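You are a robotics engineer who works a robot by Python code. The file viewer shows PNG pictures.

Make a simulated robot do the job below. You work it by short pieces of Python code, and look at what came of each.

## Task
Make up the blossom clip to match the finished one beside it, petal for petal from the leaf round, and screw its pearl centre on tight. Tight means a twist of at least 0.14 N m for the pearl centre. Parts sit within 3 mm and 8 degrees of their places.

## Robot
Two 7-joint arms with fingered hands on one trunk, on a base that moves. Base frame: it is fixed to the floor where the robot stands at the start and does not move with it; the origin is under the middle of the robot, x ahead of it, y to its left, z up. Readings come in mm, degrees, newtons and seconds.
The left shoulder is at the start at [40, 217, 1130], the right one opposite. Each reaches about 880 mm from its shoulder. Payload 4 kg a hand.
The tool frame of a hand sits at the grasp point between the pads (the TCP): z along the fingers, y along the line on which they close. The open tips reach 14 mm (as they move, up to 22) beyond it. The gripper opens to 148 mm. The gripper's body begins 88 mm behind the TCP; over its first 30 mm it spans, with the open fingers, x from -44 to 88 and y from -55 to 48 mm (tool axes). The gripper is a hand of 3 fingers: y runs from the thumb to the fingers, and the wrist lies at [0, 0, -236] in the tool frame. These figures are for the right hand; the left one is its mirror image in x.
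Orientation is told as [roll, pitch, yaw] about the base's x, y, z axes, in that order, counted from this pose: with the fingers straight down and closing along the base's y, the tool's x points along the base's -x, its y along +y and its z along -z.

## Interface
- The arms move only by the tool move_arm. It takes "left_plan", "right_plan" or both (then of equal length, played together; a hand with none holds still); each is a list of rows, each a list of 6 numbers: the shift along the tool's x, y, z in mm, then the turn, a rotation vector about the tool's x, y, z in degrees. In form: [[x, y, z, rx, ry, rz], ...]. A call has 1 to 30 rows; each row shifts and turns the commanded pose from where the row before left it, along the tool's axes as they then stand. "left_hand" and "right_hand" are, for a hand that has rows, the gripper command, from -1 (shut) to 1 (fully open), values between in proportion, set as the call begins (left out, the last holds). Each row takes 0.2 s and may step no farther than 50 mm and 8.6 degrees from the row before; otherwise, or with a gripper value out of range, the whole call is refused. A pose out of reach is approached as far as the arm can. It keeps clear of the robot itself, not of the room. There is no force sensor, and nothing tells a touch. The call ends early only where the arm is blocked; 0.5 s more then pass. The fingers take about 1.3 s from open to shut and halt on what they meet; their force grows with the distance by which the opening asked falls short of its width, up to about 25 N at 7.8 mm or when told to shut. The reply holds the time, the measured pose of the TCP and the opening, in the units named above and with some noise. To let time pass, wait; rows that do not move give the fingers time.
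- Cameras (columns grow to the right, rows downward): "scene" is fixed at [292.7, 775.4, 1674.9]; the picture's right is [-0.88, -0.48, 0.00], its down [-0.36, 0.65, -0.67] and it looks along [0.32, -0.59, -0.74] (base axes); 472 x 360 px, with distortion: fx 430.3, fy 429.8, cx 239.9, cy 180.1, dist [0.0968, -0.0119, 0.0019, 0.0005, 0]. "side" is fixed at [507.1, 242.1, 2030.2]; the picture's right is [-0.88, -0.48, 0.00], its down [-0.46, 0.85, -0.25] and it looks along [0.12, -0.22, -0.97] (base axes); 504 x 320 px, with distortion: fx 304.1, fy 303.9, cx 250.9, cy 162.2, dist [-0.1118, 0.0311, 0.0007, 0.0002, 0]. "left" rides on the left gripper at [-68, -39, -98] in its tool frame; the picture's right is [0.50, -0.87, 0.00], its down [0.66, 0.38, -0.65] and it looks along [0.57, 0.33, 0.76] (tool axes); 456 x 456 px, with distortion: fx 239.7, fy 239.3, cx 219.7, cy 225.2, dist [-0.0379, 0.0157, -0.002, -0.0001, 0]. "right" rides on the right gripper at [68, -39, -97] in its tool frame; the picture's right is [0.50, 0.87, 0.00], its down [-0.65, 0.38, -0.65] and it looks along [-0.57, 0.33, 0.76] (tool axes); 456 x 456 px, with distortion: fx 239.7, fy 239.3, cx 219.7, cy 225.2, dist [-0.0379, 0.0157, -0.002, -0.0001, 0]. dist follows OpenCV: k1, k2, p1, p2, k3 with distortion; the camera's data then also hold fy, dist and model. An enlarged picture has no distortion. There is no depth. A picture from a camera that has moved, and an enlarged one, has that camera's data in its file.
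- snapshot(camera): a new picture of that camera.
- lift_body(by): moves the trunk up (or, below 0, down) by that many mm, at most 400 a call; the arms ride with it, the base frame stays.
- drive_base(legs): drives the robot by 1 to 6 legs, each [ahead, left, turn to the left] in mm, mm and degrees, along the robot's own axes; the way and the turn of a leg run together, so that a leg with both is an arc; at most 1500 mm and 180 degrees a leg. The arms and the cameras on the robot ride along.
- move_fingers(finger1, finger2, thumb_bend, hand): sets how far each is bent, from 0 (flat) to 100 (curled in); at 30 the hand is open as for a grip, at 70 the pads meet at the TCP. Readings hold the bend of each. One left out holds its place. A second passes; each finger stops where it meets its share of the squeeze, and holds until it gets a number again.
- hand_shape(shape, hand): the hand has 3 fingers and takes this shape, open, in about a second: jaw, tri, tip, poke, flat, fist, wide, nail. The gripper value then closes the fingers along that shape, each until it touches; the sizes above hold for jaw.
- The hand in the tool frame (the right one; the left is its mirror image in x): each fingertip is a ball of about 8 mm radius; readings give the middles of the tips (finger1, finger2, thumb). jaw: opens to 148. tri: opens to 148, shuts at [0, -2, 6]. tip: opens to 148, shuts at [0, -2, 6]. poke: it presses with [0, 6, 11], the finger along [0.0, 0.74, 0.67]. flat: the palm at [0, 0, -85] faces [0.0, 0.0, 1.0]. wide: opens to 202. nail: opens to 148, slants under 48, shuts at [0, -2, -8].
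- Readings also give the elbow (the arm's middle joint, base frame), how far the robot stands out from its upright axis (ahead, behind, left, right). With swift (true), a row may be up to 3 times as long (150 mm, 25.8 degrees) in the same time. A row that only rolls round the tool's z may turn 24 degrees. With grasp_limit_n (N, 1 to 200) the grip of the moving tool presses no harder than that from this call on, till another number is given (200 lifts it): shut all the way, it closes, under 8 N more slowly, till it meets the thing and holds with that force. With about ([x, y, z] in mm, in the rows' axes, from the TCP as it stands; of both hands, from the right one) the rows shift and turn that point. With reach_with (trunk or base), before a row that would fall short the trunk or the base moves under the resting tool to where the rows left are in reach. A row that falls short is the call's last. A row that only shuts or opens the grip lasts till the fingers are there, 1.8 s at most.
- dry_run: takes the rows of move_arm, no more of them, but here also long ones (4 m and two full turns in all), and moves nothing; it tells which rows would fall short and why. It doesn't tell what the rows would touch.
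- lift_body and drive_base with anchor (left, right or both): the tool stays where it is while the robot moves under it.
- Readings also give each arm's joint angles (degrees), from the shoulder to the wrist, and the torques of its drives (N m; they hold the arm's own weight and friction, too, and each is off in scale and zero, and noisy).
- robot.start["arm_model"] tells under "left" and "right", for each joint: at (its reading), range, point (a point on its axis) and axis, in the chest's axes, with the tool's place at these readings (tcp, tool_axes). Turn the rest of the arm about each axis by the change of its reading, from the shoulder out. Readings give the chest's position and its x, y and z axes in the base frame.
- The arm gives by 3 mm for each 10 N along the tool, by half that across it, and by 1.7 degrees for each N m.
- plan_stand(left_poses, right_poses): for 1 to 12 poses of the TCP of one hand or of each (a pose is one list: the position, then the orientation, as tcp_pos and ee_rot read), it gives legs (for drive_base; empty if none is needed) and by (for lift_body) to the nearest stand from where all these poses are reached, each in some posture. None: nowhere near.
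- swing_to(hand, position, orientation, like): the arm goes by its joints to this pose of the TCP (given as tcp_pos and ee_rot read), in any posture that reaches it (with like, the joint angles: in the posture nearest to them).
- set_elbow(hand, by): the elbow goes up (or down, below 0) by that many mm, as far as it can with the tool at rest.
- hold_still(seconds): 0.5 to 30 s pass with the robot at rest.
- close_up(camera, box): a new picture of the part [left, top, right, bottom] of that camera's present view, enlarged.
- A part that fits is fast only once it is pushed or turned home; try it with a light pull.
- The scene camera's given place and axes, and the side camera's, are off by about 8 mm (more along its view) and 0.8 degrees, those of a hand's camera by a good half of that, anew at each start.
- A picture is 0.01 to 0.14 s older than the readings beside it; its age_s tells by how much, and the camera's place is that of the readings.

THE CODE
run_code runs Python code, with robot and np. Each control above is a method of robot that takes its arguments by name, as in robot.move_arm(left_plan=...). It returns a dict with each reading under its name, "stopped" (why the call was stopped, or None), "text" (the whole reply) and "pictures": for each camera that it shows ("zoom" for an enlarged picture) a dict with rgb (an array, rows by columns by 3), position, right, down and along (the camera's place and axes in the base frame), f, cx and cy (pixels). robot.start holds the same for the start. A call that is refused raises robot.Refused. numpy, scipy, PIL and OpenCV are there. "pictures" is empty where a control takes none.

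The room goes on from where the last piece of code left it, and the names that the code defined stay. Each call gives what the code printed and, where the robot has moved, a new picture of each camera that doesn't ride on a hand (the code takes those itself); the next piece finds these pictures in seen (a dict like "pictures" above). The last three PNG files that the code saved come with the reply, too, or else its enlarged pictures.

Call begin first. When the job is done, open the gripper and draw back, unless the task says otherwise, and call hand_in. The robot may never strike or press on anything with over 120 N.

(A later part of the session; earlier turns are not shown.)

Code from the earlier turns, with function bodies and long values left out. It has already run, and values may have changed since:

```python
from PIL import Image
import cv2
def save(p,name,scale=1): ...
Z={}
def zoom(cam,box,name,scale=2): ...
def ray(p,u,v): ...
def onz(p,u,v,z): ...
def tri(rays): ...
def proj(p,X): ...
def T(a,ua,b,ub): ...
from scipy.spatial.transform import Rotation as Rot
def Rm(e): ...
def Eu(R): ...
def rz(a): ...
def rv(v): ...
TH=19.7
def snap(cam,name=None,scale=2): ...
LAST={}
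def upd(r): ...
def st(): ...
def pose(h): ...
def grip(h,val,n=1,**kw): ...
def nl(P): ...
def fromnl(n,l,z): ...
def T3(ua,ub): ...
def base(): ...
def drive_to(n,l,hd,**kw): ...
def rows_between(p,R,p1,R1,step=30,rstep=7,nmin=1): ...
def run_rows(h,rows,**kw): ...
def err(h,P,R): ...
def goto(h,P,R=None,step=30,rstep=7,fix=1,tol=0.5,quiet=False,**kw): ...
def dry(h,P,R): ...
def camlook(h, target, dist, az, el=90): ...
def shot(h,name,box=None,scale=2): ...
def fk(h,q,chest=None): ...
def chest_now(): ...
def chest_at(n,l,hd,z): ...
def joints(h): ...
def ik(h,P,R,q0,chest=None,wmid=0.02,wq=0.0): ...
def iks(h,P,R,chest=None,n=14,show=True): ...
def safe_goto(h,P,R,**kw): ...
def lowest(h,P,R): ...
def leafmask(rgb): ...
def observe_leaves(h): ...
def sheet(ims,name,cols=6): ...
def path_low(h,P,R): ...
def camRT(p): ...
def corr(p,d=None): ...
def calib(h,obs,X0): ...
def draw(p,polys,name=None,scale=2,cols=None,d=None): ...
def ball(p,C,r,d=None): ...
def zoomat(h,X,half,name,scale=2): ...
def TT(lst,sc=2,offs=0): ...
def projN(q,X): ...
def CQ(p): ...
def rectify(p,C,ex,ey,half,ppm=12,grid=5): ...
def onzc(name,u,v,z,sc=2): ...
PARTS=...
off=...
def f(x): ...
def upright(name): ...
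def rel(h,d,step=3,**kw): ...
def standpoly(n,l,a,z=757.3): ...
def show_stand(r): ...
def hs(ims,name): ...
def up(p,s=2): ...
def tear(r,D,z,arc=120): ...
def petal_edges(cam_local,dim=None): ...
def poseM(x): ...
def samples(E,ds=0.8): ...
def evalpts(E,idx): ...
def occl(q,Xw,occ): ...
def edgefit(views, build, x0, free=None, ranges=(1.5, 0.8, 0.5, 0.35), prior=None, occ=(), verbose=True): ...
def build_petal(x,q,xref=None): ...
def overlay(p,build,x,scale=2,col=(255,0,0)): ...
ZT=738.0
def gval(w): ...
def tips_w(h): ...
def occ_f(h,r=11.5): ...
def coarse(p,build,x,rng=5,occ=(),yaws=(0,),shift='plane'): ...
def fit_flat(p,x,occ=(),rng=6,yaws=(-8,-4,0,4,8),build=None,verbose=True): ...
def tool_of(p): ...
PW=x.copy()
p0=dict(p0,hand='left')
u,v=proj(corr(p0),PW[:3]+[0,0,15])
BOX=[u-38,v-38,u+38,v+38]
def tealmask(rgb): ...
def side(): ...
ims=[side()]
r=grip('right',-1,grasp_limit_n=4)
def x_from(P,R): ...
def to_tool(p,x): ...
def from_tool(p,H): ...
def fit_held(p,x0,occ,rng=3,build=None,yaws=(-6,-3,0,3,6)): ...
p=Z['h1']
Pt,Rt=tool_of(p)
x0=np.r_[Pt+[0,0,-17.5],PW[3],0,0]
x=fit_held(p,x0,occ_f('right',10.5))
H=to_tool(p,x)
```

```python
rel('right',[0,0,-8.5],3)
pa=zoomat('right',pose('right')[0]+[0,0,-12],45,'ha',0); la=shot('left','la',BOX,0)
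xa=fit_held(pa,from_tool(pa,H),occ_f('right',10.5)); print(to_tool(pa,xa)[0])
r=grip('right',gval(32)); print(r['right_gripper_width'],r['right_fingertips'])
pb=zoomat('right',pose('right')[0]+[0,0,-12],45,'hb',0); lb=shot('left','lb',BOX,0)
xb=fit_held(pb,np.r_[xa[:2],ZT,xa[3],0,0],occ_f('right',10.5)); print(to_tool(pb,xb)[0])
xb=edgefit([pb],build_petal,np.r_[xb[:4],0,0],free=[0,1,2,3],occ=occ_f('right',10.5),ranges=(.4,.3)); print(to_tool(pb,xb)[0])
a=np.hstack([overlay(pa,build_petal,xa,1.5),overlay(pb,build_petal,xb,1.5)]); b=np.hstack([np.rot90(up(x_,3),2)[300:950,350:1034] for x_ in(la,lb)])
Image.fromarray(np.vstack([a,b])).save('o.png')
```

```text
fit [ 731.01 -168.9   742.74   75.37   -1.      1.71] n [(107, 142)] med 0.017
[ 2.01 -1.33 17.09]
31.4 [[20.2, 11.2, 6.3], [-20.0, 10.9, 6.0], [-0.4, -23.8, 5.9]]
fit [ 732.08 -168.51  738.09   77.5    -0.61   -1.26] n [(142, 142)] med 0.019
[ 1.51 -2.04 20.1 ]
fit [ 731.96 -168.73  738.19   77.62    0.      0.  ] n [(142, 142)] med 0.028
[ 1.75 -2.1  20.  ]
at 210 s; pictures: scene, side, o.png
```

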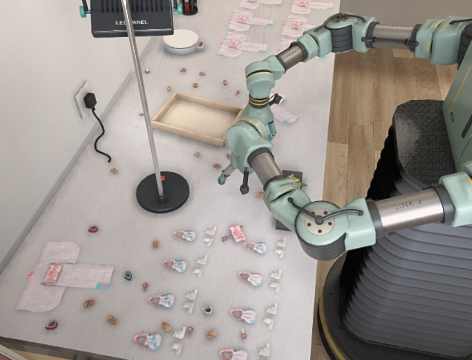

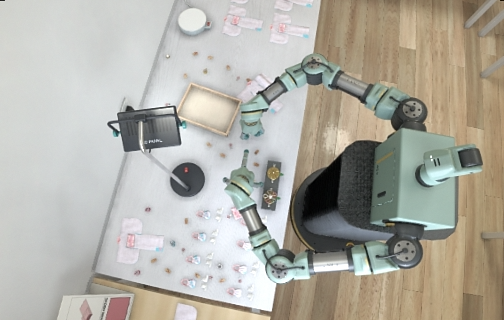

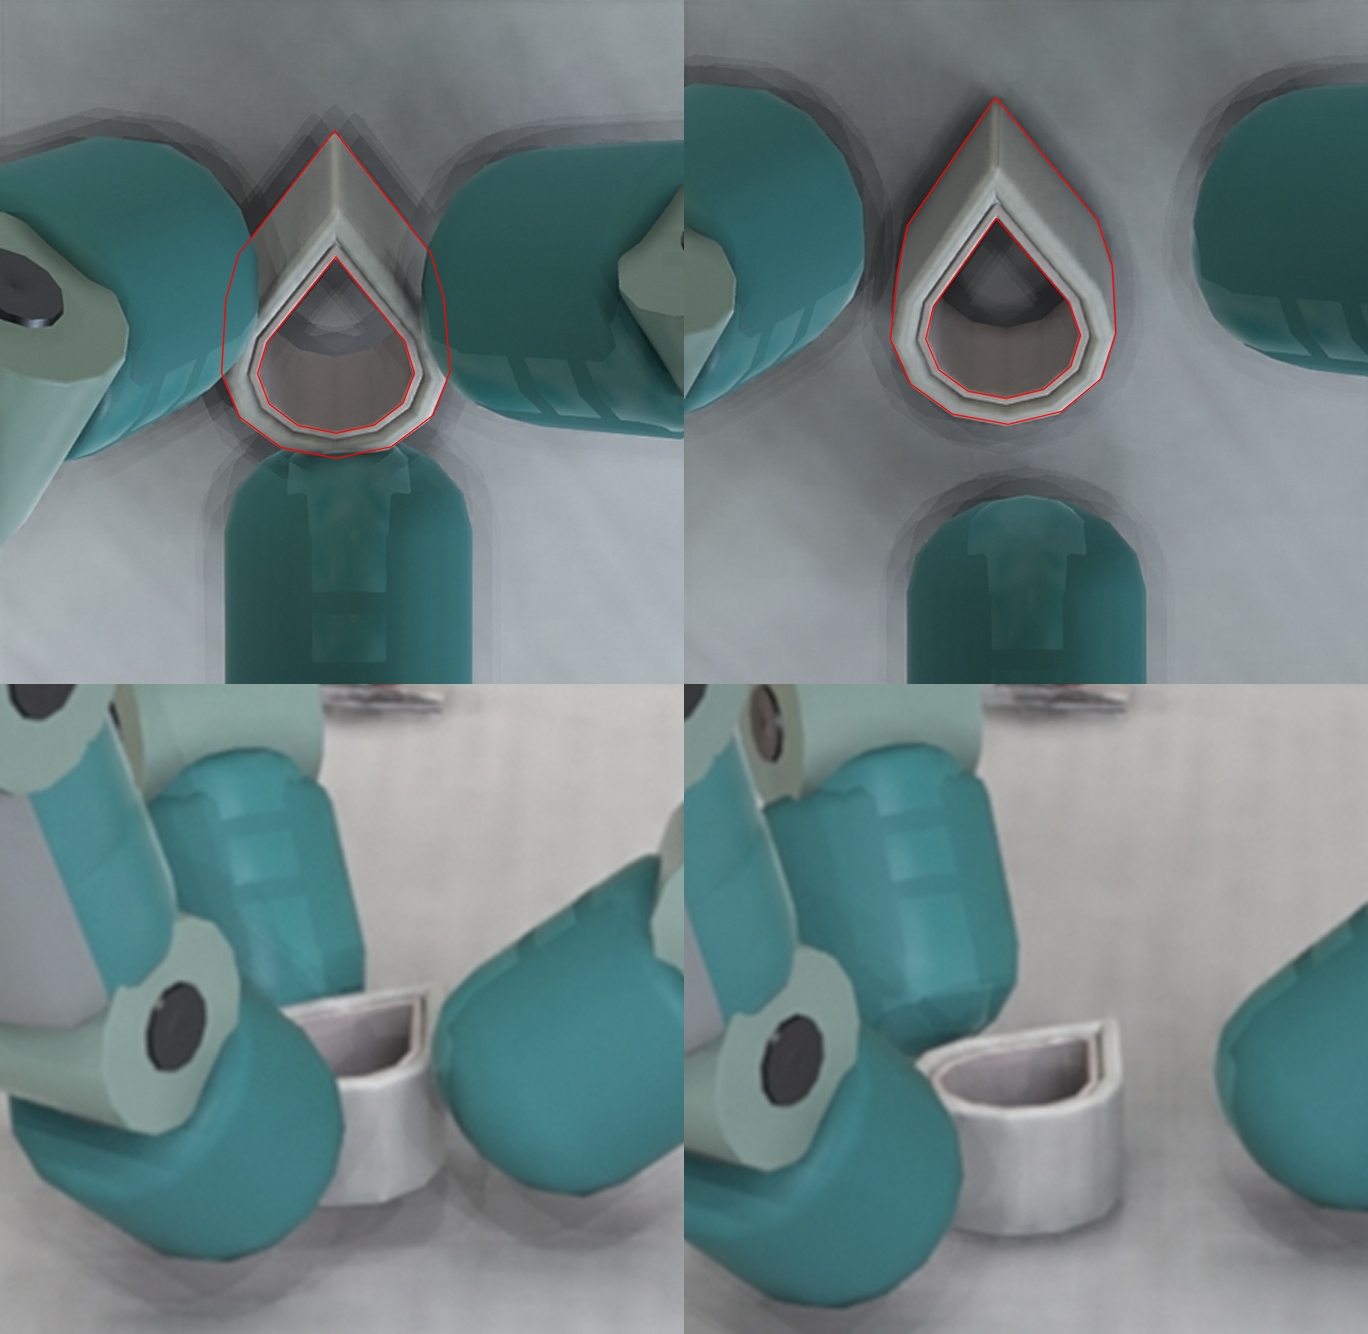

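```python
r=grip('right',-1,grasp_limit_n=4); print(r['right_gripper_width'],r['right_fingertips'])
def held(h,H,name='hh',half=45,rng=3):
    P,R=pose(h); p=zoomat(h,P+R@np.array([0,0,12.]),half,name,0)
    x=fit_held(p,from_tool(p,H),occ_f(h,10.5),rng); H2=to_tool(p,x); print('  in tool',H2[0],'yaw',np.degrees(np.arctan2(H2[1][1,0],H2[1][0,0])).round(1),'up',H2[1][:,2]); return p,x,H2
Hh=(np.array([1.5,-1,20.]),H[1]); ims=[]
p,x,Hh=held('right',Hh); ims.append(overlay(p,build_petal,x,1))
rel('right',[0,0,8],4)
p,x,Hh=held('right',Hh); ims.append(overlay(p,build_petal,x,1))
upd(robot.hold_still(seconds=10))
p,x,Hh=held('right',Hh); ims.append(overlay(p,build_petal,x,1))
for i in range(2):
    rel('right',[0,0,4*(1-2*i)],4); p,x,Hh=held('right',Hh); ims.append(overlay(p,build_petal,x,1))
ims.append(side())
sheet(ims,'o.png',3); print(LAST['right_fingertips'])
```

```text
14.1 [[13.0, 8.0, 5.4], [-11.5, 6.7, 6.5], [0.5, -13.4, 6.6]]
fit [ 729.37 -167.33  738.5    83.22   -1.06   -0.25] n [(85, 142)] med 0.016
  in tool [ 2.45  0.96 19.56] yaw 142.5 up [ 0.01  0.01 -1.  ]
fit [ 726.68 -167.49  747.79   83.78   -1.16   -0.8 ] n [(69, 142)] med 0.018
  in tool [ 2.63  0.96 19.2 ] yaw 142.1 up [ 0.02  0.01 -1.  ]
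fit [ 727.24 -167.1   747.94   83.02   -0.94   -1.75] n [(79, 142)] med 0.018
  in tool [ 2.12  0.99 19.15] yaw 142.8 up [ 0.03 -0.01 -1.  ]
fit [ 727.73 -167.15  752.99   81.52   -3.41   -4.23] n [(64, 142)] med 0.017
  in tool [ 2.1   0.68 18.62] yaw 144.1 up [ 0.09  0.   -1.  ]
fit [ 727.12 -167.64  747.29   81.63   -3.11   -4.51] n [(81, 142)] med 0.016
  in tool [ 1.86  0.88 18.97] yaw 144.1 up [ 0.1  -0.01 -1.  ]
[[13.3, 7.4, 5.0], [-11.5, 6.7, 6.5], [0.5, -13.4, 6.6]]
at 224 s; pictures: scene, side, o.png
```

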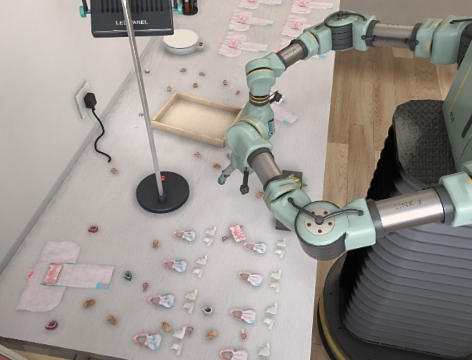

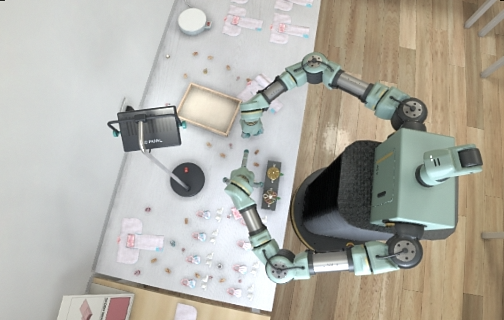

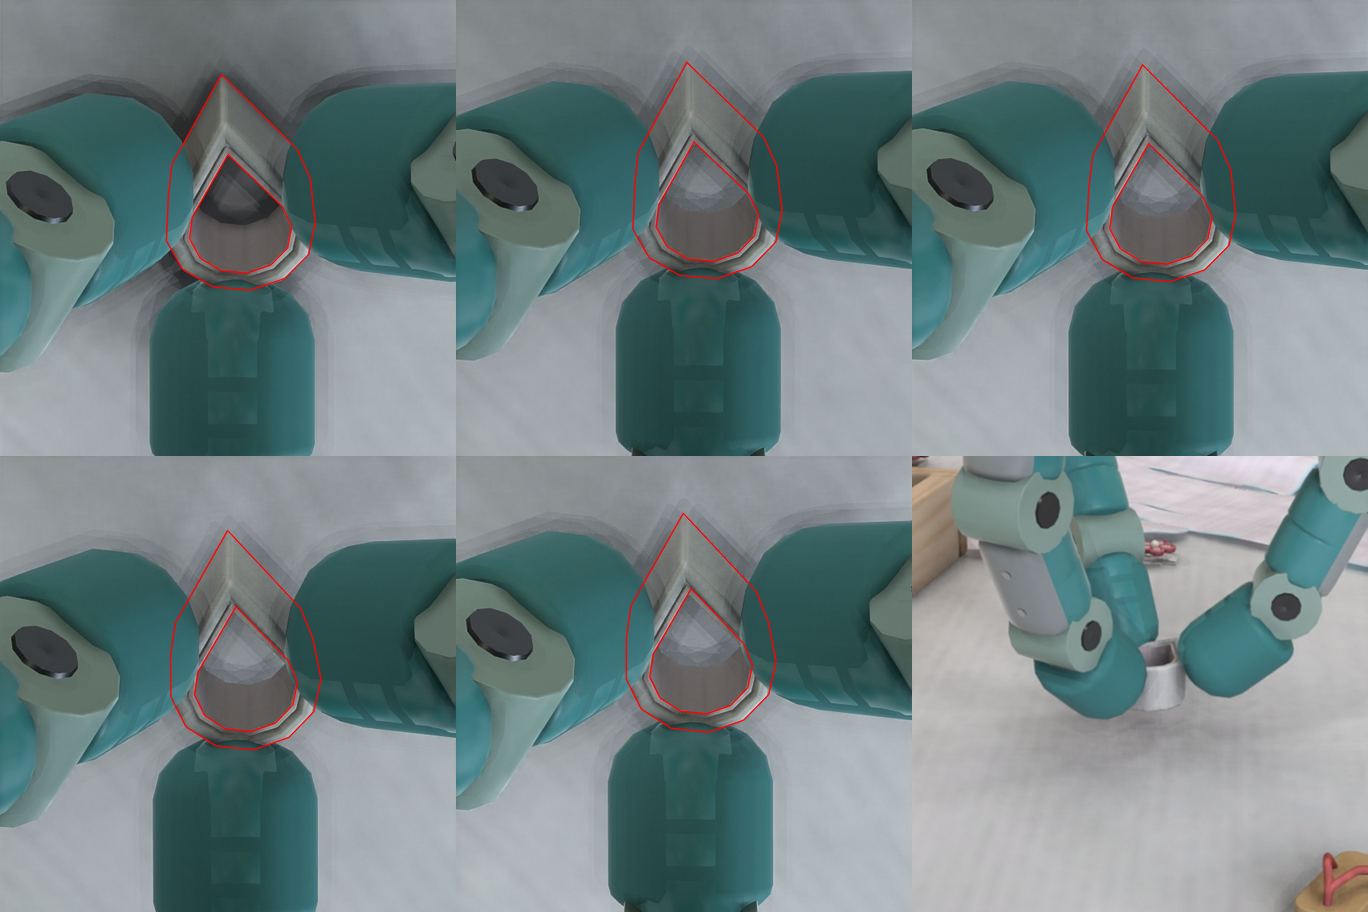

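```python
p=shot('left','tmp',BOX,0)
xl=from_tool(Z['hh'],Hh)
xl2=coarse(p,build_petal,xl,4,(),(0,),'ray')
Image.fromarray(np.hstack([np.rot90(up(p,4),2)[400:1200,450:1350],np.rot90(overlay(p,build_petal,xl2,4),2)[400:1200,450:1350]])).save('o.png')
print(xl,xl2,LAST['right_gripper_width'],LAST['right_bend'])
```

```text
[ 727.12 -167.64  747.29   81.63   -3.11   -4.51] [ 728.36 -168.02  749.22   81.63   -3.11   -4.51] 14.7 [66.0, 67.0, 66.0]
at 224 s; pictures: o.png
```

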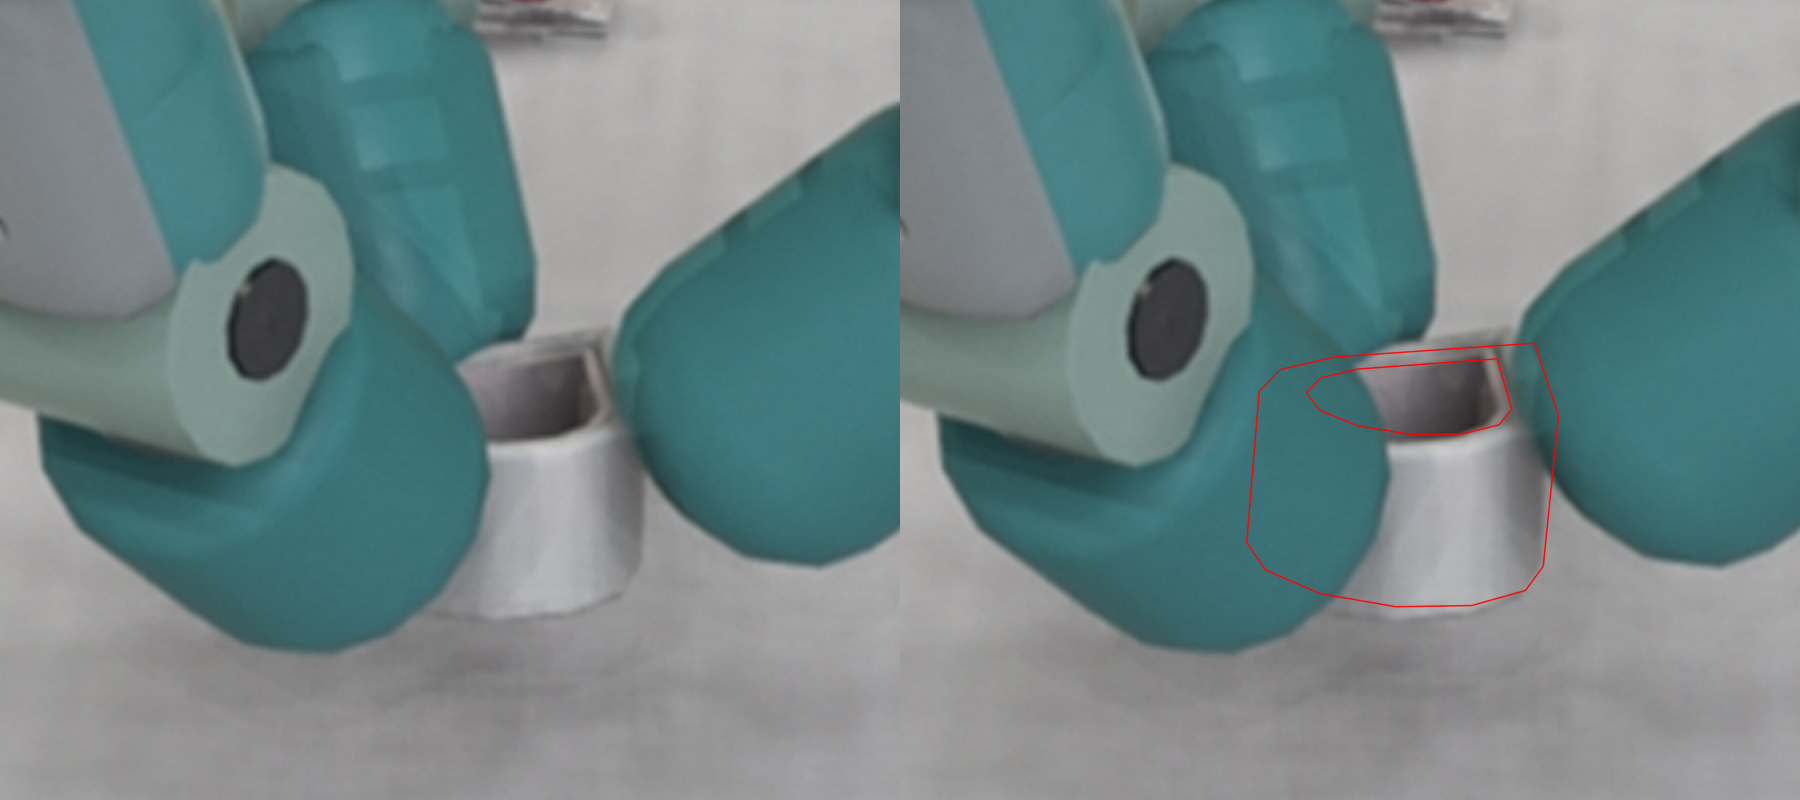

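```python
rel('right',[0,0,-9.0],3)
r=upd(robot.move_fingers(finger1=60,finger2=60,thumb_bend=59,hand='right')); print(r['right_fingertips'],r['right_gripper_width'],r['right_shape'])
rel('right',[0,0,8],4)
xw=np.r_[728,-167.5,ZT,82,0,0]
def relpose(h='right'):
    global xw
    P,R=pose(h); p=zoomat(h,xw[:3]+[0,0,5],42,'tmp',0)
    x=coarse(p,build_petal,xw,4,occ_f(h),(-3,0,3)); x=edgefit([p],build_petal,x,free=[0,1,3],ranges=(.6,),occ=occ_f(h),verbose=False); x=edgefit([p],build_petal,x,free=[0,1,2,3],ranges=(.4,.3,.3),occ=occ_f(h),verbose=False)
    xw[3]=x[3]; Pt,Rt=tool_of(p); return Pt-x[:3],Pt,pose(h)[0]
a=relpose(); print(a)
for d in [[0,0,0],[0,0,0],[0,0,0],[0.5,0,0],[0.5,0,0],[-0.5,0,0],[-0.5,0,0],[0,1,0],[0,-1,0],[0,0,-2],[0,0,-2],[0,0,2],[0,0,2]]:
    rel('right',d,3); b=relpose(); print(d,'seen',b[0]-a[0],'camread',b[1]-a[1],'tcpread',b[2]-a[2]); a=b
```

```text
[[18.9, 11.7, 4.9], [-17.2, 10.6, 6.4], [-0.7, -21.0, 5.8]] 22.9 fingers
(array([ 2.04,  0.63, 27.4 ]), array([ 729.27, -167.37,  767.91]), array([ 728.9, -166.9,  767.1]))
[0, 0, 0] seen [0.07 0.08 0.15] camread [0.02 0.1  0.1 ] tcpread [0.1 0.  0.2]
[0, 0, 0] seen [ 0.1   0.06 -0.02] camread [0.12 0.01 0.01] tcpread [0.1 0.  0. ]
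[0, 0, 0] seen [ 0.    0.04 -0.03] camread [0. 0. 0.] tcpread [0.  0.1 0. ]
[0.5, 0, 0] seen [-0.04 -0.    0.01] camread [-0.02 -0.   -0.  ] tcpread [-0.1  0.   0. ]
[0.5, 0, 0] seen [ 1.04 -0.07  0.31] camread [ 0.99 -0.33 -1.25] tcpread [ 2.7 -0.4 -1. ]
[-0.5, 0, 0] seen [ 0.19 -0.    0.25] camread [0.1 0.1 0.1] tcpread [0.1 0.  0.2]
[-0.5, 0, 0] seen [-0.99  0.47 -0.18] camread [-0.89  2.03 -1.05] tcpread [-2.5  0.7 -0.5]
[0, 1, 0] seen [-0.84  1.18 -0.53] camread [ 0.27 -0.16  0.84] tcpread [0.3 1.  0. ]
[0, -1, 0] seen [ 0.64 -0.98  0.17] camread [ 0.38 -1.19 -0.52] tcpread [ 0.1 -1.6 -0.5]
[0, 0, -2] seen [ 0.15  0.18 -1.23] camread [ 0.95  1.14 -2.56] tcpread [-0.9  1.  -1.2]
[0, 0, -2] seen [ 0.53 -0.33 -2.6 ] camread [-0.16 -0.21 -1.41] tcpread [ 2.  -0.9 -2.3]
[0, 0, 2] seen [ 0.17 -0.08  1.95] camread [-1.12 -1.05  2.03] tcpread [-0.5  0.5  2.1]
[0, 0, 2] seen [-0.29  0.39  2.45] camread [0.58 1.59 1.71] tcpread [-0.3  0.9  1.9]
at 233 s; pictures: scene, side, 540_zoom.png, 543_zoom.png, 546_zoom.png
```

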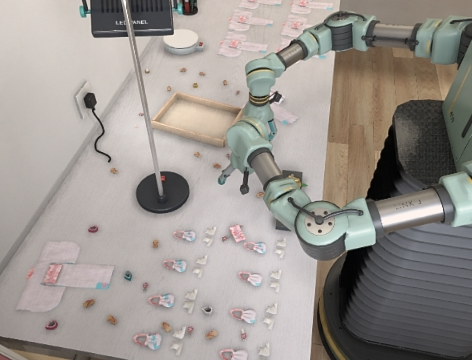

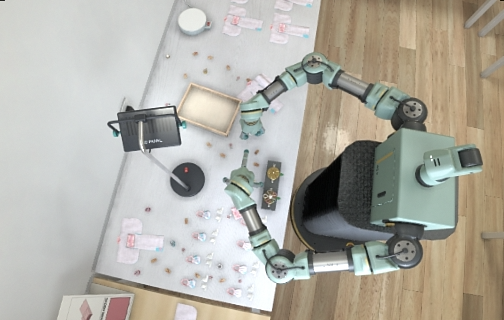

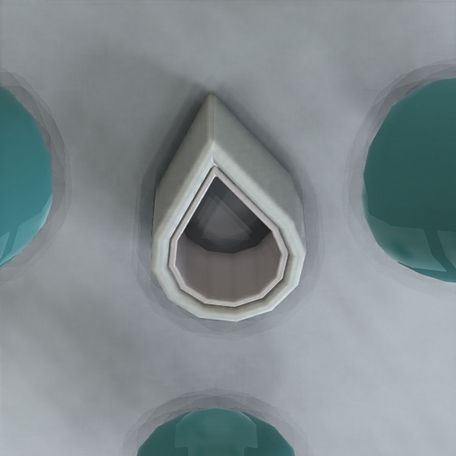

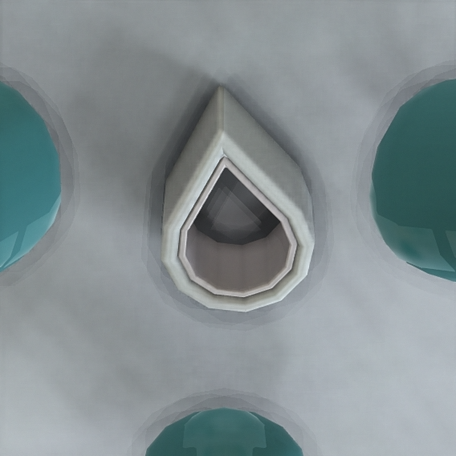

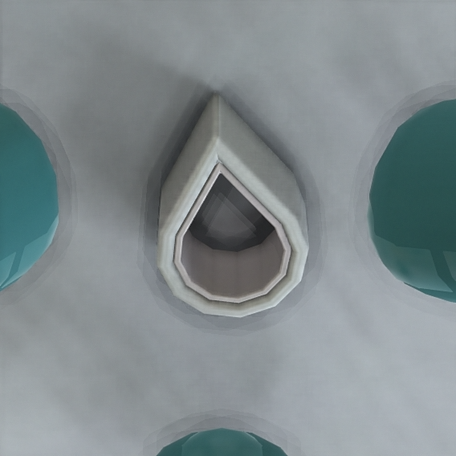

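```python
PETAL={'whiteB':xw.copy()}
rel('right',[0,0,100],25)
upd(robot.hand_shape(shape='tri',hand='right'))
safe_goto('right',fromnl(430,-470,950),Rm([0,0,TH+30]))
p,R=pose('left'); safe_goto('left',p+[0,0,110],R)
P,R=camlook('left',fromnl(450,270,250),850,10,62); print(nl(P),Eu(R))
P1,R1=fromnl(330,80,950),Rm([0,0,TH+150])
safe_goto('left',P1,R1)
print(joints('left'))
shot('left','under')
x,e=TT([('after',668,238),('R_tri',719,299)]); print(nl(x),e)
```

```text
right at nl [ 429.78 -470.41  948.3 ] err [0.07 0.46 1.7 ] 0.17
left at nl [ 626.63 -203.34  940.9 ] err [-0.5  0.4  0.6] 0.0
[111.03 210.94 888.18] [  -6.45  -11.08 -119.67]
NOT MOVED: left hand would fall short: row 9, 10 (row 9: joint 4 at its end (1 is at the shoulder); short by 19.0 mm and 2.0 degrees; the last pose is in reach with the trunk moved by -100.0 mm; with reach_with the robot looks for a place from which the rows are in reach)
[  81.7   21.1  -71.6   83.  -116.5   95.6   63.5]
[502.32 267.03 -43.33] [1.59, 1.59]
at 241 s; pictures: scene, side, under.png
```

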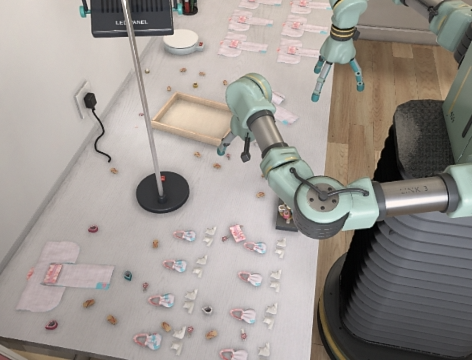

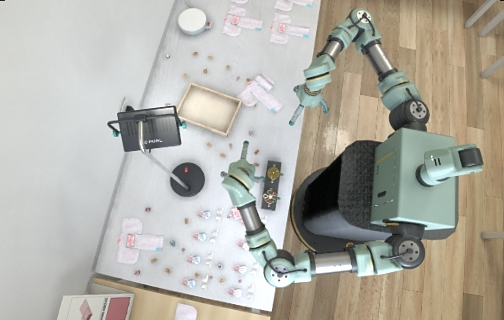

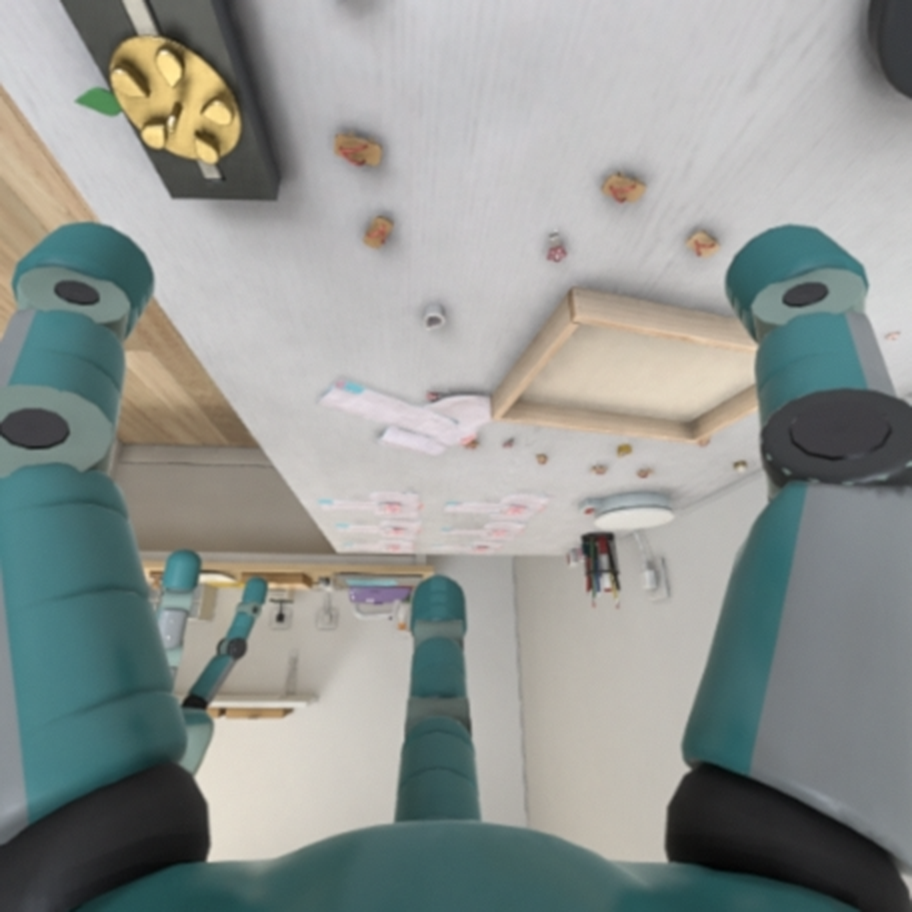

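```python
bc=nl(np.r_[base()[:2],0])
for nm,uvs in [('now',[(585,250),(600,345),(640,415),(690,500)]),('gf1',[]),('v2',[(570,160),(600,230),(635,320)])]:
    q=CQ(Z[nm])
    for uv in uvs:
        o,d=ray(q,uv[0]/2,uv[1]/2); o=nl(o)-bc; d=nl(d); h=d[:2]/np.linalg.norm(d[:2]); nr=np.array([h[1],-h[0]]); s=-(o[:2]@h)/np.linalg.norm(d[:2])
        print(nm,uv,'support',round(o[:2]@nr),'normal deg',round(np.degrees(np.arctan2(nr[1],nr[0]))),'z there',round(o[2]+d[2]*s))
for stand in [(190,60,-70,1030),(200,90,-80,1030),(170,80,-60,1030)]:
    ch=chest_at(*stand); print(stand)
    for k in ['pinkA','pinkB','teal','whiteA']:
        for z in (756,830):
            P=PARTS[k].copy(); P[2]=z
            q,e,m=ik('left',P,Rm([0,0,TH]),np.array([80,70,-80,60,-110,100,-30.]),ch)
            print('  ',k,z,np.round(q),round(e,1),round(m),np.round(nl(fk('left',q,ch)[2][3])))
    q,e,m=ik('left',fromnl(520,-400,756),Rm([0,0,TH]),np.array([80,20,-80,60,-110,100,-30.]),ch); print('   stage',np.round(q),round(e,1),round(m))
```

```text
now (585, 250) support 184 normal deg 22 z there 26
now (600, 345) support 239 normal deg 14 z there 390
now (640, 415) support 235 normal deg 15 z there 558
now (690, 500) support 230 normal deg 16 z there 695
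v2 (570, 160) support -182 normal deg 117 z there 109
v2 (600, 230) support -52 normal deg 100 z there -92
v2 (635, 320) support 152 normal deg 73 z there -42
(190, 60, -70, 1030)
   pinkA 756 [  81.   81.  -88.   48. -118.  101.  -85.] 0.0 46 [ 770.  142. 1019.]
   pinkA 830 [ 103.   81.  -98.   48. -130.  116.  -92.] 0.0 34 [ 770.  143. 1045.]
   pinkB 756 [  25.  105.  -82.   47.  -58.   75. -111.] 0.0 42 [ 737.  246. 1092.]
   pinkB 830 [  27.  111.  -74.   47.  -70.   87. -112.] 0.0 36 [ 724.  257. 1124.]
   teal 756 [ 27. 117. -70.  98. -81.  59. -58.] 0.0 30 [ 706.  266. 1160.]
   teal 830 [ 39. 121. -65.  98. -91.  79. -64.] 0.0 26 [ 683.  299. 1165.]
   whiteA 756 [  25.  135.  -91.  142. -113.   30.  -11.] 0.1 2 [ 633.  293. 1245.]
   whiteA 830 [  75.  142.  -80.  142. -112.   98.  -50.] 0.1 2 [ 548.  430. 1103.]
   stage [  94.   28. -104.   86. -114.   93.    9.] 0.0 43
(200, 90, -80, 1030)
   pinkA 756 [  6. 100. -40.  55. -85.  82. -78.] 0.0 47 [ 781.  137. 1076.]
   pinkA 830 [  7. 106. -37.  55. -86.  91. -82.] 0.1 41 [ 773.  140. 1117.]
   pinkB 756 [  59.  116. -107.   53.  -71.   77. -106.] 0.0 31 [ 736.  267. 1091.]
   pinkB 830 [  49.  120.  -94.   53.  -73.   86. -109.] 0.0 27 [ 726.  267. 1132.]
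   teal 756 [ 28. 125. -85. 101. -68.  46. -60.] 0.0 22 [ 717.  231. 1194.]
   teal 830 [ 50. 130. -79. 101. -91.  78. -62.] 0.0 17 [ 687.  301. 1169.]
   whiteA 756 [  26.  140. -105.  144. -123.   21.    2.] 1.1 0 [ 654.  256. 1260.]
   whiteA 830 [ 109.  147.  -78.  144. -155.  164.  -87.] 9.6 0 [592. 403. 941.]
   stage [  93.   38. -103.   89. -115.   95.   12.] 0.0 44
(170, 80, -60, 1030)
   pinkA 756 [  86.   51.  -97.   11. -112.  102. -101.] 5.4 9 [ 732.   72. 1009.]
   pinkA 830 [  96.   51. -104.   11. -116.  111. -106.] 5.3 9 [ 732.   72. 1051.]
   pinkB 756 [  75.   85.  -84.   36. -115.  101. -111.] 0.0 34 [ 720.  284. 1018.]
   pinkB 830 [ 104.   85.  -97.   36. -135.  117. -119.] 0.0 29 [ 719.  285. 1043.]
   teal 756 [   3.  101.  -26.   89. -101.   81.  -59.] 0.0 46 [ 701.  317. 1089.]
   teal 830 [  11.  105.  -24.   90. -103.   93.  -64.] 0.0 42 [ 690.  325. 1116.]
   whiteA 756 [  34.  120.  -70.  138. -112.   60.  -21.] 0.0 6 [ 621.  392. 1169.]
   whiteA 830 [  54.  123.  -64.  138. -106.   86.  -37.] 0.0 6 [ 585.  435. 1145.]
   stage [  92.   12. -104.   65. -111.   95.   -6.] 0.0 35
at 241 s; pictures: none, as the robot has not moved
```

```python
for k,(c_,t_) in {'pinkA':((222,122),(198,128)),'pinkB':((148,521),(123,536)),'teal':((371,329),(383,352)),'whiteA':((667,474),(643,471))}.items():
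    a=onzc('t1',*c_,748)+off*[1,1,0]; b=onzc('t1',*t_,748)+off*[1,1,0]; v=a-b
    PETAL[k]=np.r_[a[:2],ZT,np.degrees(np.arctan2(v[1],v[0])),0,0]; print(k,nl(a),PETAL[k][3]-TH)
F2={'right':30,'left':150}
def yaw_options(h,x,z=ZT+20):
    out=[]
    for k in(0,120,-120):
        yaw=x[3]-F2[h]+k; R=Rm([0,0,yaw]); q0=joints(h); cur=LAST[h+'_ee_rot'][2]
        for wrap in(-360,0,360):
            dy=(yaw-cur+180)%360-180+wrap
            q1=q0.copy(); q1[6]+=dy*(1 if h=='left' else -1)
            if abs(q1[6])>230: continue
            q,e,m=ik(h,np.r_[x[:2],z],R,q1); out.append((k,round(dy),np.round(q),round(e,1),round(m)))
    return out
for o in yaw_options('left',PETAL['whiteA']): print(o)
print(LAST['left_ee_rot'])
```

```text
Traceback (most recent call last):
  File "code48", line 3, in <module>
    a=onzc('t1',*c_,748)+off*[1,1,0]; b=onzc('t1',*t_,748)+off*[1,1,0]; v=a-b
                         ~~~^~~~~~~~
TypeError: can't multiply sequence by non-int of type 'list'
at 241 s; pictures: none, as the robot has not moved
```

```python
SOFF=np.array([1.7,-4.1,0])
for k,(c_,t_) in {'pinkA':((222,122),(198,128)),'pinkB':((148,521),(123,536)),'teal':((371,329),(383,352)),'whiteA':((667,474),(643,471))}.items():
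    a=onzc('t1',*c_,748)+SOFF; b=onzc('t1',*t_,748)+SOFF; v=a-b
    PETAL[k]=np.r_[a[:2],ZT,np.degrees(np.arctan2(v[1],v[0])),0,0]; print(k,nl(a),PETAL[k][3]-TH)
F2={'right':30,'left':150}
def yaw_options(h,x,z=ZT+20):
    out=[]
    for k in(0,120,-120):
        yaw=x[3]-F2[h]+k; R=Rm([0,0,yaw]); q0=joints(h); cur=LAST[h+'_ee_rot'][2]
        for wrap in(-360,0,360):
            dy=(yaw-cur+180)%360-180+wrap
            q1=q0.copy(); q1[6]+=dy*(1 if h=='left' else -1)
            if abs(q1[6])>230: continue
            q,e,m=ik(h,np.r_[x[:2],z],R,q1); out.append((k,round(dy),np.round(q),round(e,1),round(m)))
    return out
for o in yaw_options('left',PETAL['whiteA']): print(o)
print(LAST['left_ee_rot'])
```

```text
pinkA [1009.13    2.5   748.  ] -156.867572014384
pinkB [995.26 261.85 748.  ] -140.22938001789464
teal [877.97 120.94 748.  ] -49.91948932303761
whiteA [665.88 180.73 748.  ] -177.8241192400755
(0, -93, array([  80.,   40.,  -99.,   56., -113.,   86.,  -66.]), np.float64(0.0), 48)
(120, 27, array([  80.,   40.,  -99.,   56., -113.,   86.,   54.]), np.float64(0.0), 48)
(-120, -213, array([  93.,   38., -130.,   64.,  -90.,   66., -172.]), np.float64(15.3), 0)
(-120, 147, array([  72.,   40.,  -79.,   56., -131.,   97.,  169.]), np.float64(0.0), 3)
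[14.3, 23.3, 144.6]
at 241 s; pictures: none, as the robot has not moved
```

```python
upd(robot.hand_shape(shape='tri',hand='left')); grip('left',gval(38))
def look_flat(h,key,rng=8,yaws=(-10,-5,0,5,10),half=45,build=None,store=None):
    store=PETAL if store is None else store; build=build or build_petal
    x=store[key]; p=zoomat(h,x[:3]+[0,0,5],half,'lk',0); oc=occ_f(h)
    x=fit_flat(p,np.r_[x[:2],ZT,x[3],0,0],oc,rng,yaws,build); store[key]=x
    return p,x
x=PETAL['whiteA']; Rg=Rm([0,0,x[3]-150])
safe_goto('left',np.r_[x[:2],ZT+150],Rg)
safe_goto('left',np.r_[x[:2],ZT+70],Rg)
p,x=look_flat('left','whiteA',12,half=70)
f=shot('left','lf',scale=0)
hs([overlay(p,build_petal,x),up(f)],'o.png')
```

```text
left at nl [666.89 180.24 889.8 ] err [-1.11  0.12 -1.8 ] 0.21
left at nl [667.26 179.79 807.7 ] err [-1.61  0.42  0.3 ] 0.49
fit [ 562.34  393.93  738.   -161.54    0.      0.  ] n [(141, 142)] med 0.04
at 252 s; pictures: scene, side, o.png
```

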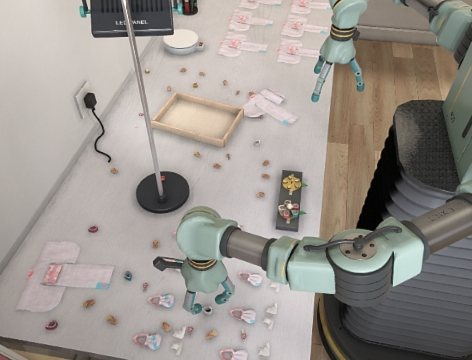

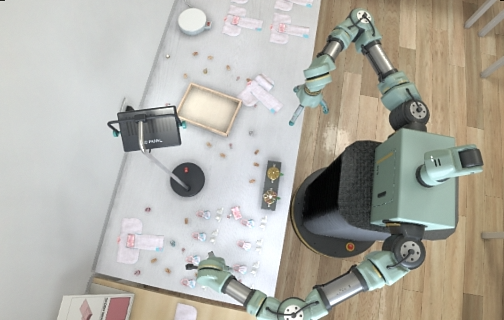

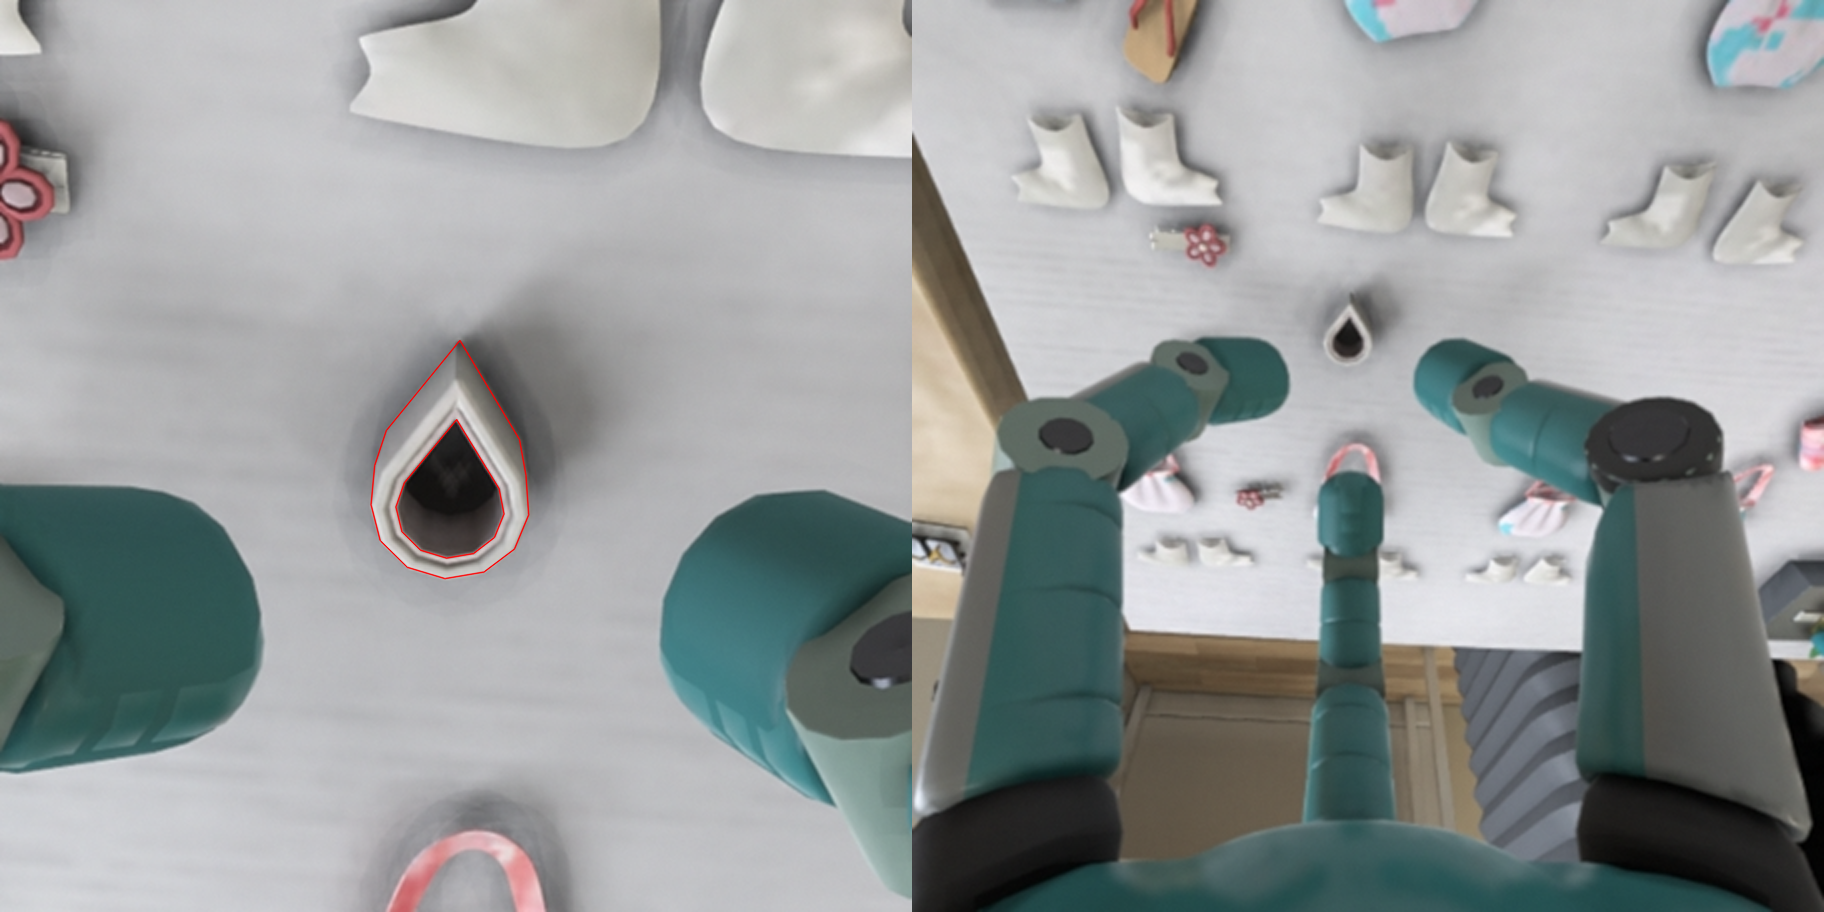

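```python
def relmove(h,d,dR=None,step=4,rstep=5,**kw):
    # base-frame shift d and base-frame turn dR, relative to the commanded pose
    p,R=pose(h); R1=R if dR is None else dR@R
    return run_rows(h,rows_between(p,R,p+np.array(d,float),R1,step,rstep),**kw)
def servo_flat(h,key,height,k=0,step=5,build=None,store=None,rng=5,turn=True):
    p,x=look_flat(h,key,rng,(-4,0,4),build=build,store=store)
    xz=edgefit([p],build or build_petal,x,free=[0,1,2,3],ranges=(.4,.3),occ=occ_f(h),verbose=False)
    w=0.6; xm=x+(xz-x)*w if abs(xz[2]-x[2])<4 else x
    Pt,Rt=tool_of(p); d=xm[:3]+[0,0,height]-Pt
    Rg=Rm([0,0,xm[3]-F2[h]+k]) if turn else Rm([0,0,Eu(Rt)[2]]); dR=Rg@Rt.T
    print('  servo d',d,'zfit',xz[2].round(1),'turn',Rot.from_matrix(dR).as_rotvec(degrees=True))
    relmove(h,d,dR,step); return p,x
def pick(h,key,k=0,height=18.0,force=5,lift=25):
    servo_flat(h,key,36,k,step=10)
    servo_flat(h,key,24,k)
    p,x=servo_flat(h,key,height,k,step=3)
    p,x=look_flat(h,key,3,(0,)); Pt,Rt=tool_of(p); print('  before closing',Pt-x[:3]); ims=[overlay(p,build_petal,x,1)]
    r=grip(h,-1,grasp_limit_n=force); print('  width',r[h+'_gripper_width'],r[h+'_fingertips'])
    H=(np.array([0,0,height-0.5]),to_tool(p,x)[1])
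    p,x,H=held(h,H); ims.append(overlay(p,build_petal,x,1))
    rel(h,[0,0,lift],8)
    p,x,H=held(h,H); ims.append(overlay(p,build_petal,x,1)); print('  width',LAST[h+'_gripper_width'])
    hs(ims,'o.png'); return H
HL=pick('left','whiteA')
```

```text
fit [ 562.39  393.86  738.   -161.37    0.      0.  ] n [(142, 142)] med 0.044
  servo d [ -4.65   0.9  -34.74] zfit 738.6 turn [-0.33 -0.09 -3.65]
fit [ 562.93  395.08  738.   -161.14    0.      0.  ] n [(142, 142)] med 0.059
  servo d [  0.05   0.41 -10.27] zfit 737.0 turn [ 0.01 -0.33  0.2 ]
fit [ 561.51  394.5   738.   -161.05    0.      0.  ] n [(142, 142)] med 0.042
  servo d [-0.41  0.5  -6.29] zfit 738.3 turn [-0.23  0.07  0.28]
fit [ 562.76  393.94  738.   -161.02    0.      0.  ] n [(140, 142)] med 0.044
  before closing [ 0.85 -0.1  18.82]
  width 13.1 [[-13.9, 8.3, 6.3], [12.1, 7.1, 5.9], [-0.1, -13.9, 5.5]]
fit [ 562.49  396.83  738.91 -165.99    0.86   -0.31] n [(93, 142)] med 0.026
  in tool [-1.09  2.17 17.39] yaw 35.2 up [-0.01  0.   -1.  ]
fit [ 560.89  397.81  764.72 -167.78   -1.66   -3.75] n [(91, 142)] med 0.035
  in tool [-1.06  2.54 17.25] yaw 36.8 up [-0.04 -0.07 -1.  ]
  width 13.1
at 258 s; pictures: scene, side, o.png
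```

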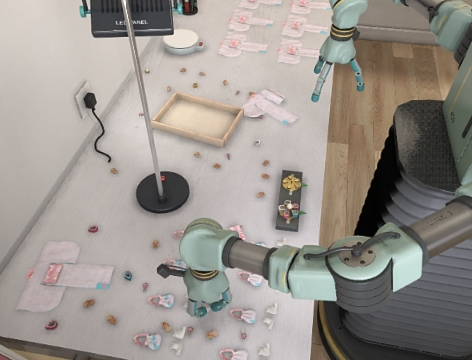

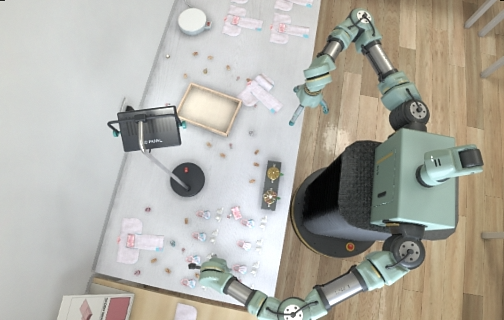

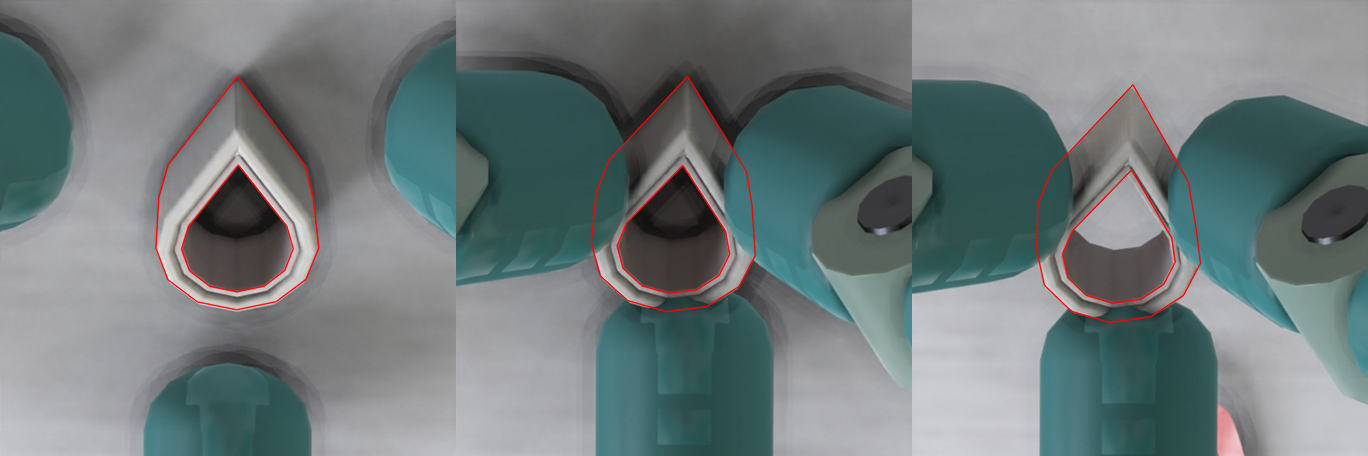

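```python
safe_goto('right',fromnl(330,-680,950),Rm([0,0,TH+10]))
def place(h,key,H,spot,yaw=None,zc=ZT+110,via=None):
    p,R=pose(h); goto(h,np.r_[p[:2],zc],R,step=20,fix=0,quiet=True)
    R1=R if yaw is None else Rm([0,0,yaw])
    for v in (via or []):
        if safe_goto(h,np.r_[v[:2],zc],R,step=25,fix=0,quiet=True) is None: return
    if safe_goto(h,np.r_[spot[:2],zc],R1,step=25,quiet=True) is None: return
    goto(h,np.r_[spot[:2],ZT+32],R1,step=15,quiet=True)
    p,x,H=held(h,H); ims=[overlay(p,build_petal,x,1)]
    zb=(tool_of(p)[0][2]+pose(h)[0][2])/2-H[0][2]
    rel(h,[0,0,ZT+0.5-zb],3)
    grip(h,gval(36))
    rel(h,[0,0,15],5)
    PETAL[key]=np.r_[x[:2],ZT,x[3],0,0]
    p,x=look_flat(h,key,6); ims.append(overlay(p,build_petal,x,1)); hs(ims,'o.png')
    rel(h,[0,0,80],20)
print(dry('left',fromnl(475,-355,ZT+110),Rm([0,0,TH+20])))
place('left','whiteA',HL,fromnl(475,-355,0),yaw=TH+20)
print(nl(PETAL['whiteA'][:3]),joints('left'))
```

```text
right at nl [ 331.75 -679.82  950.8 ] err [-1.59 -0.76 -0.8 ] 0.32
every row is in reach
left fingertips at the last pose, as now bent (base frame): [[571.0, -159.0, 842.0], [551.0, -176.0, 842.0], [574.0, -184.0, 842.0]]
fit [ 566.36 -172.98  751.61 -179.47   -1.4    -5.24] n [(88, 142)] med 0.05
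  in tool [-0.92  2.36 17.38] yaw 39.0 up [-0.05 -0.08 -1.  ]
fit [ 567.18 -173.86  738.   -175.88    0.      0.  ] n [(142, 142)] med 0.035
[ 475.38 -354.88  738.  ] [  87.   -10.3  -93.4   82.4 -125.5  104.5   -9.5]
at 277 s; pictures: scene, side, o.png
```

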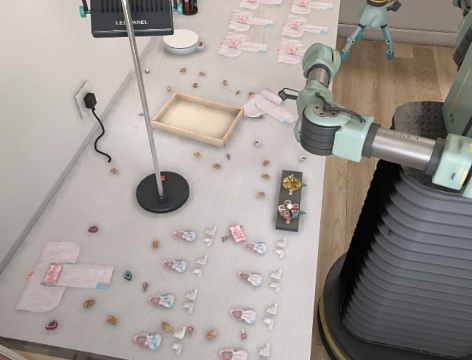

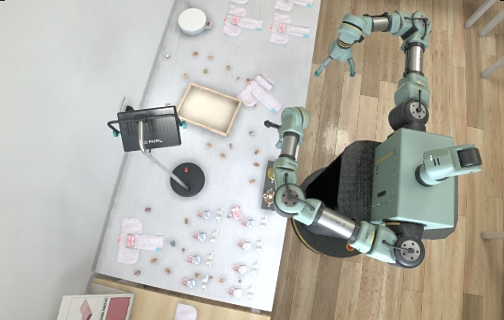

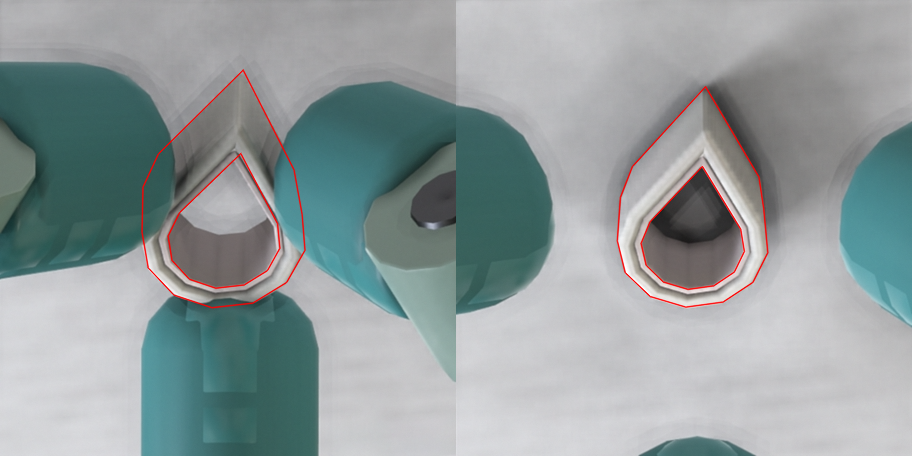

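```python
def robo(a,l,z):
    b=base(); return np.r_[b[:2],0]+rz(b[2])@np.array([a,l,z],float)
def tuck():
    b=base()
    safe_goto('left',robo(420,170,920),Rm([0,0,b[2]+30]),fix=0,quiet=True)
    safe_goto('right',robo(400,-230,920),Rm([0,0,b[2]+30]),fix=0,quiet=True)
    print(LAST['stands out'],nl(np.array(LAST['left_elbow'])),nl(np.array(LAST['right_elbow'])))
tuck()
drive_to(66,95,-80)
print(LAST['stands out'],nl(np.array(LAST['left_elbow'])))
```

```text
left at nl [488.25 -25.59 923.3 ] err [-0.57 -0.83 -3.3 ] 0.3
[530.0, 276.0, 500.0, 550.0] [ 399.26  240.27 1158.2 ] [ 345.82 -680.29 1144.9 ]
base [64.17 97.05  0.  ] -79.8
[531.0, 276.0, 500.0, 550.0] [ 551.47 -150.72 1161.5 ]
at 288 s; pictures: scene, side
```

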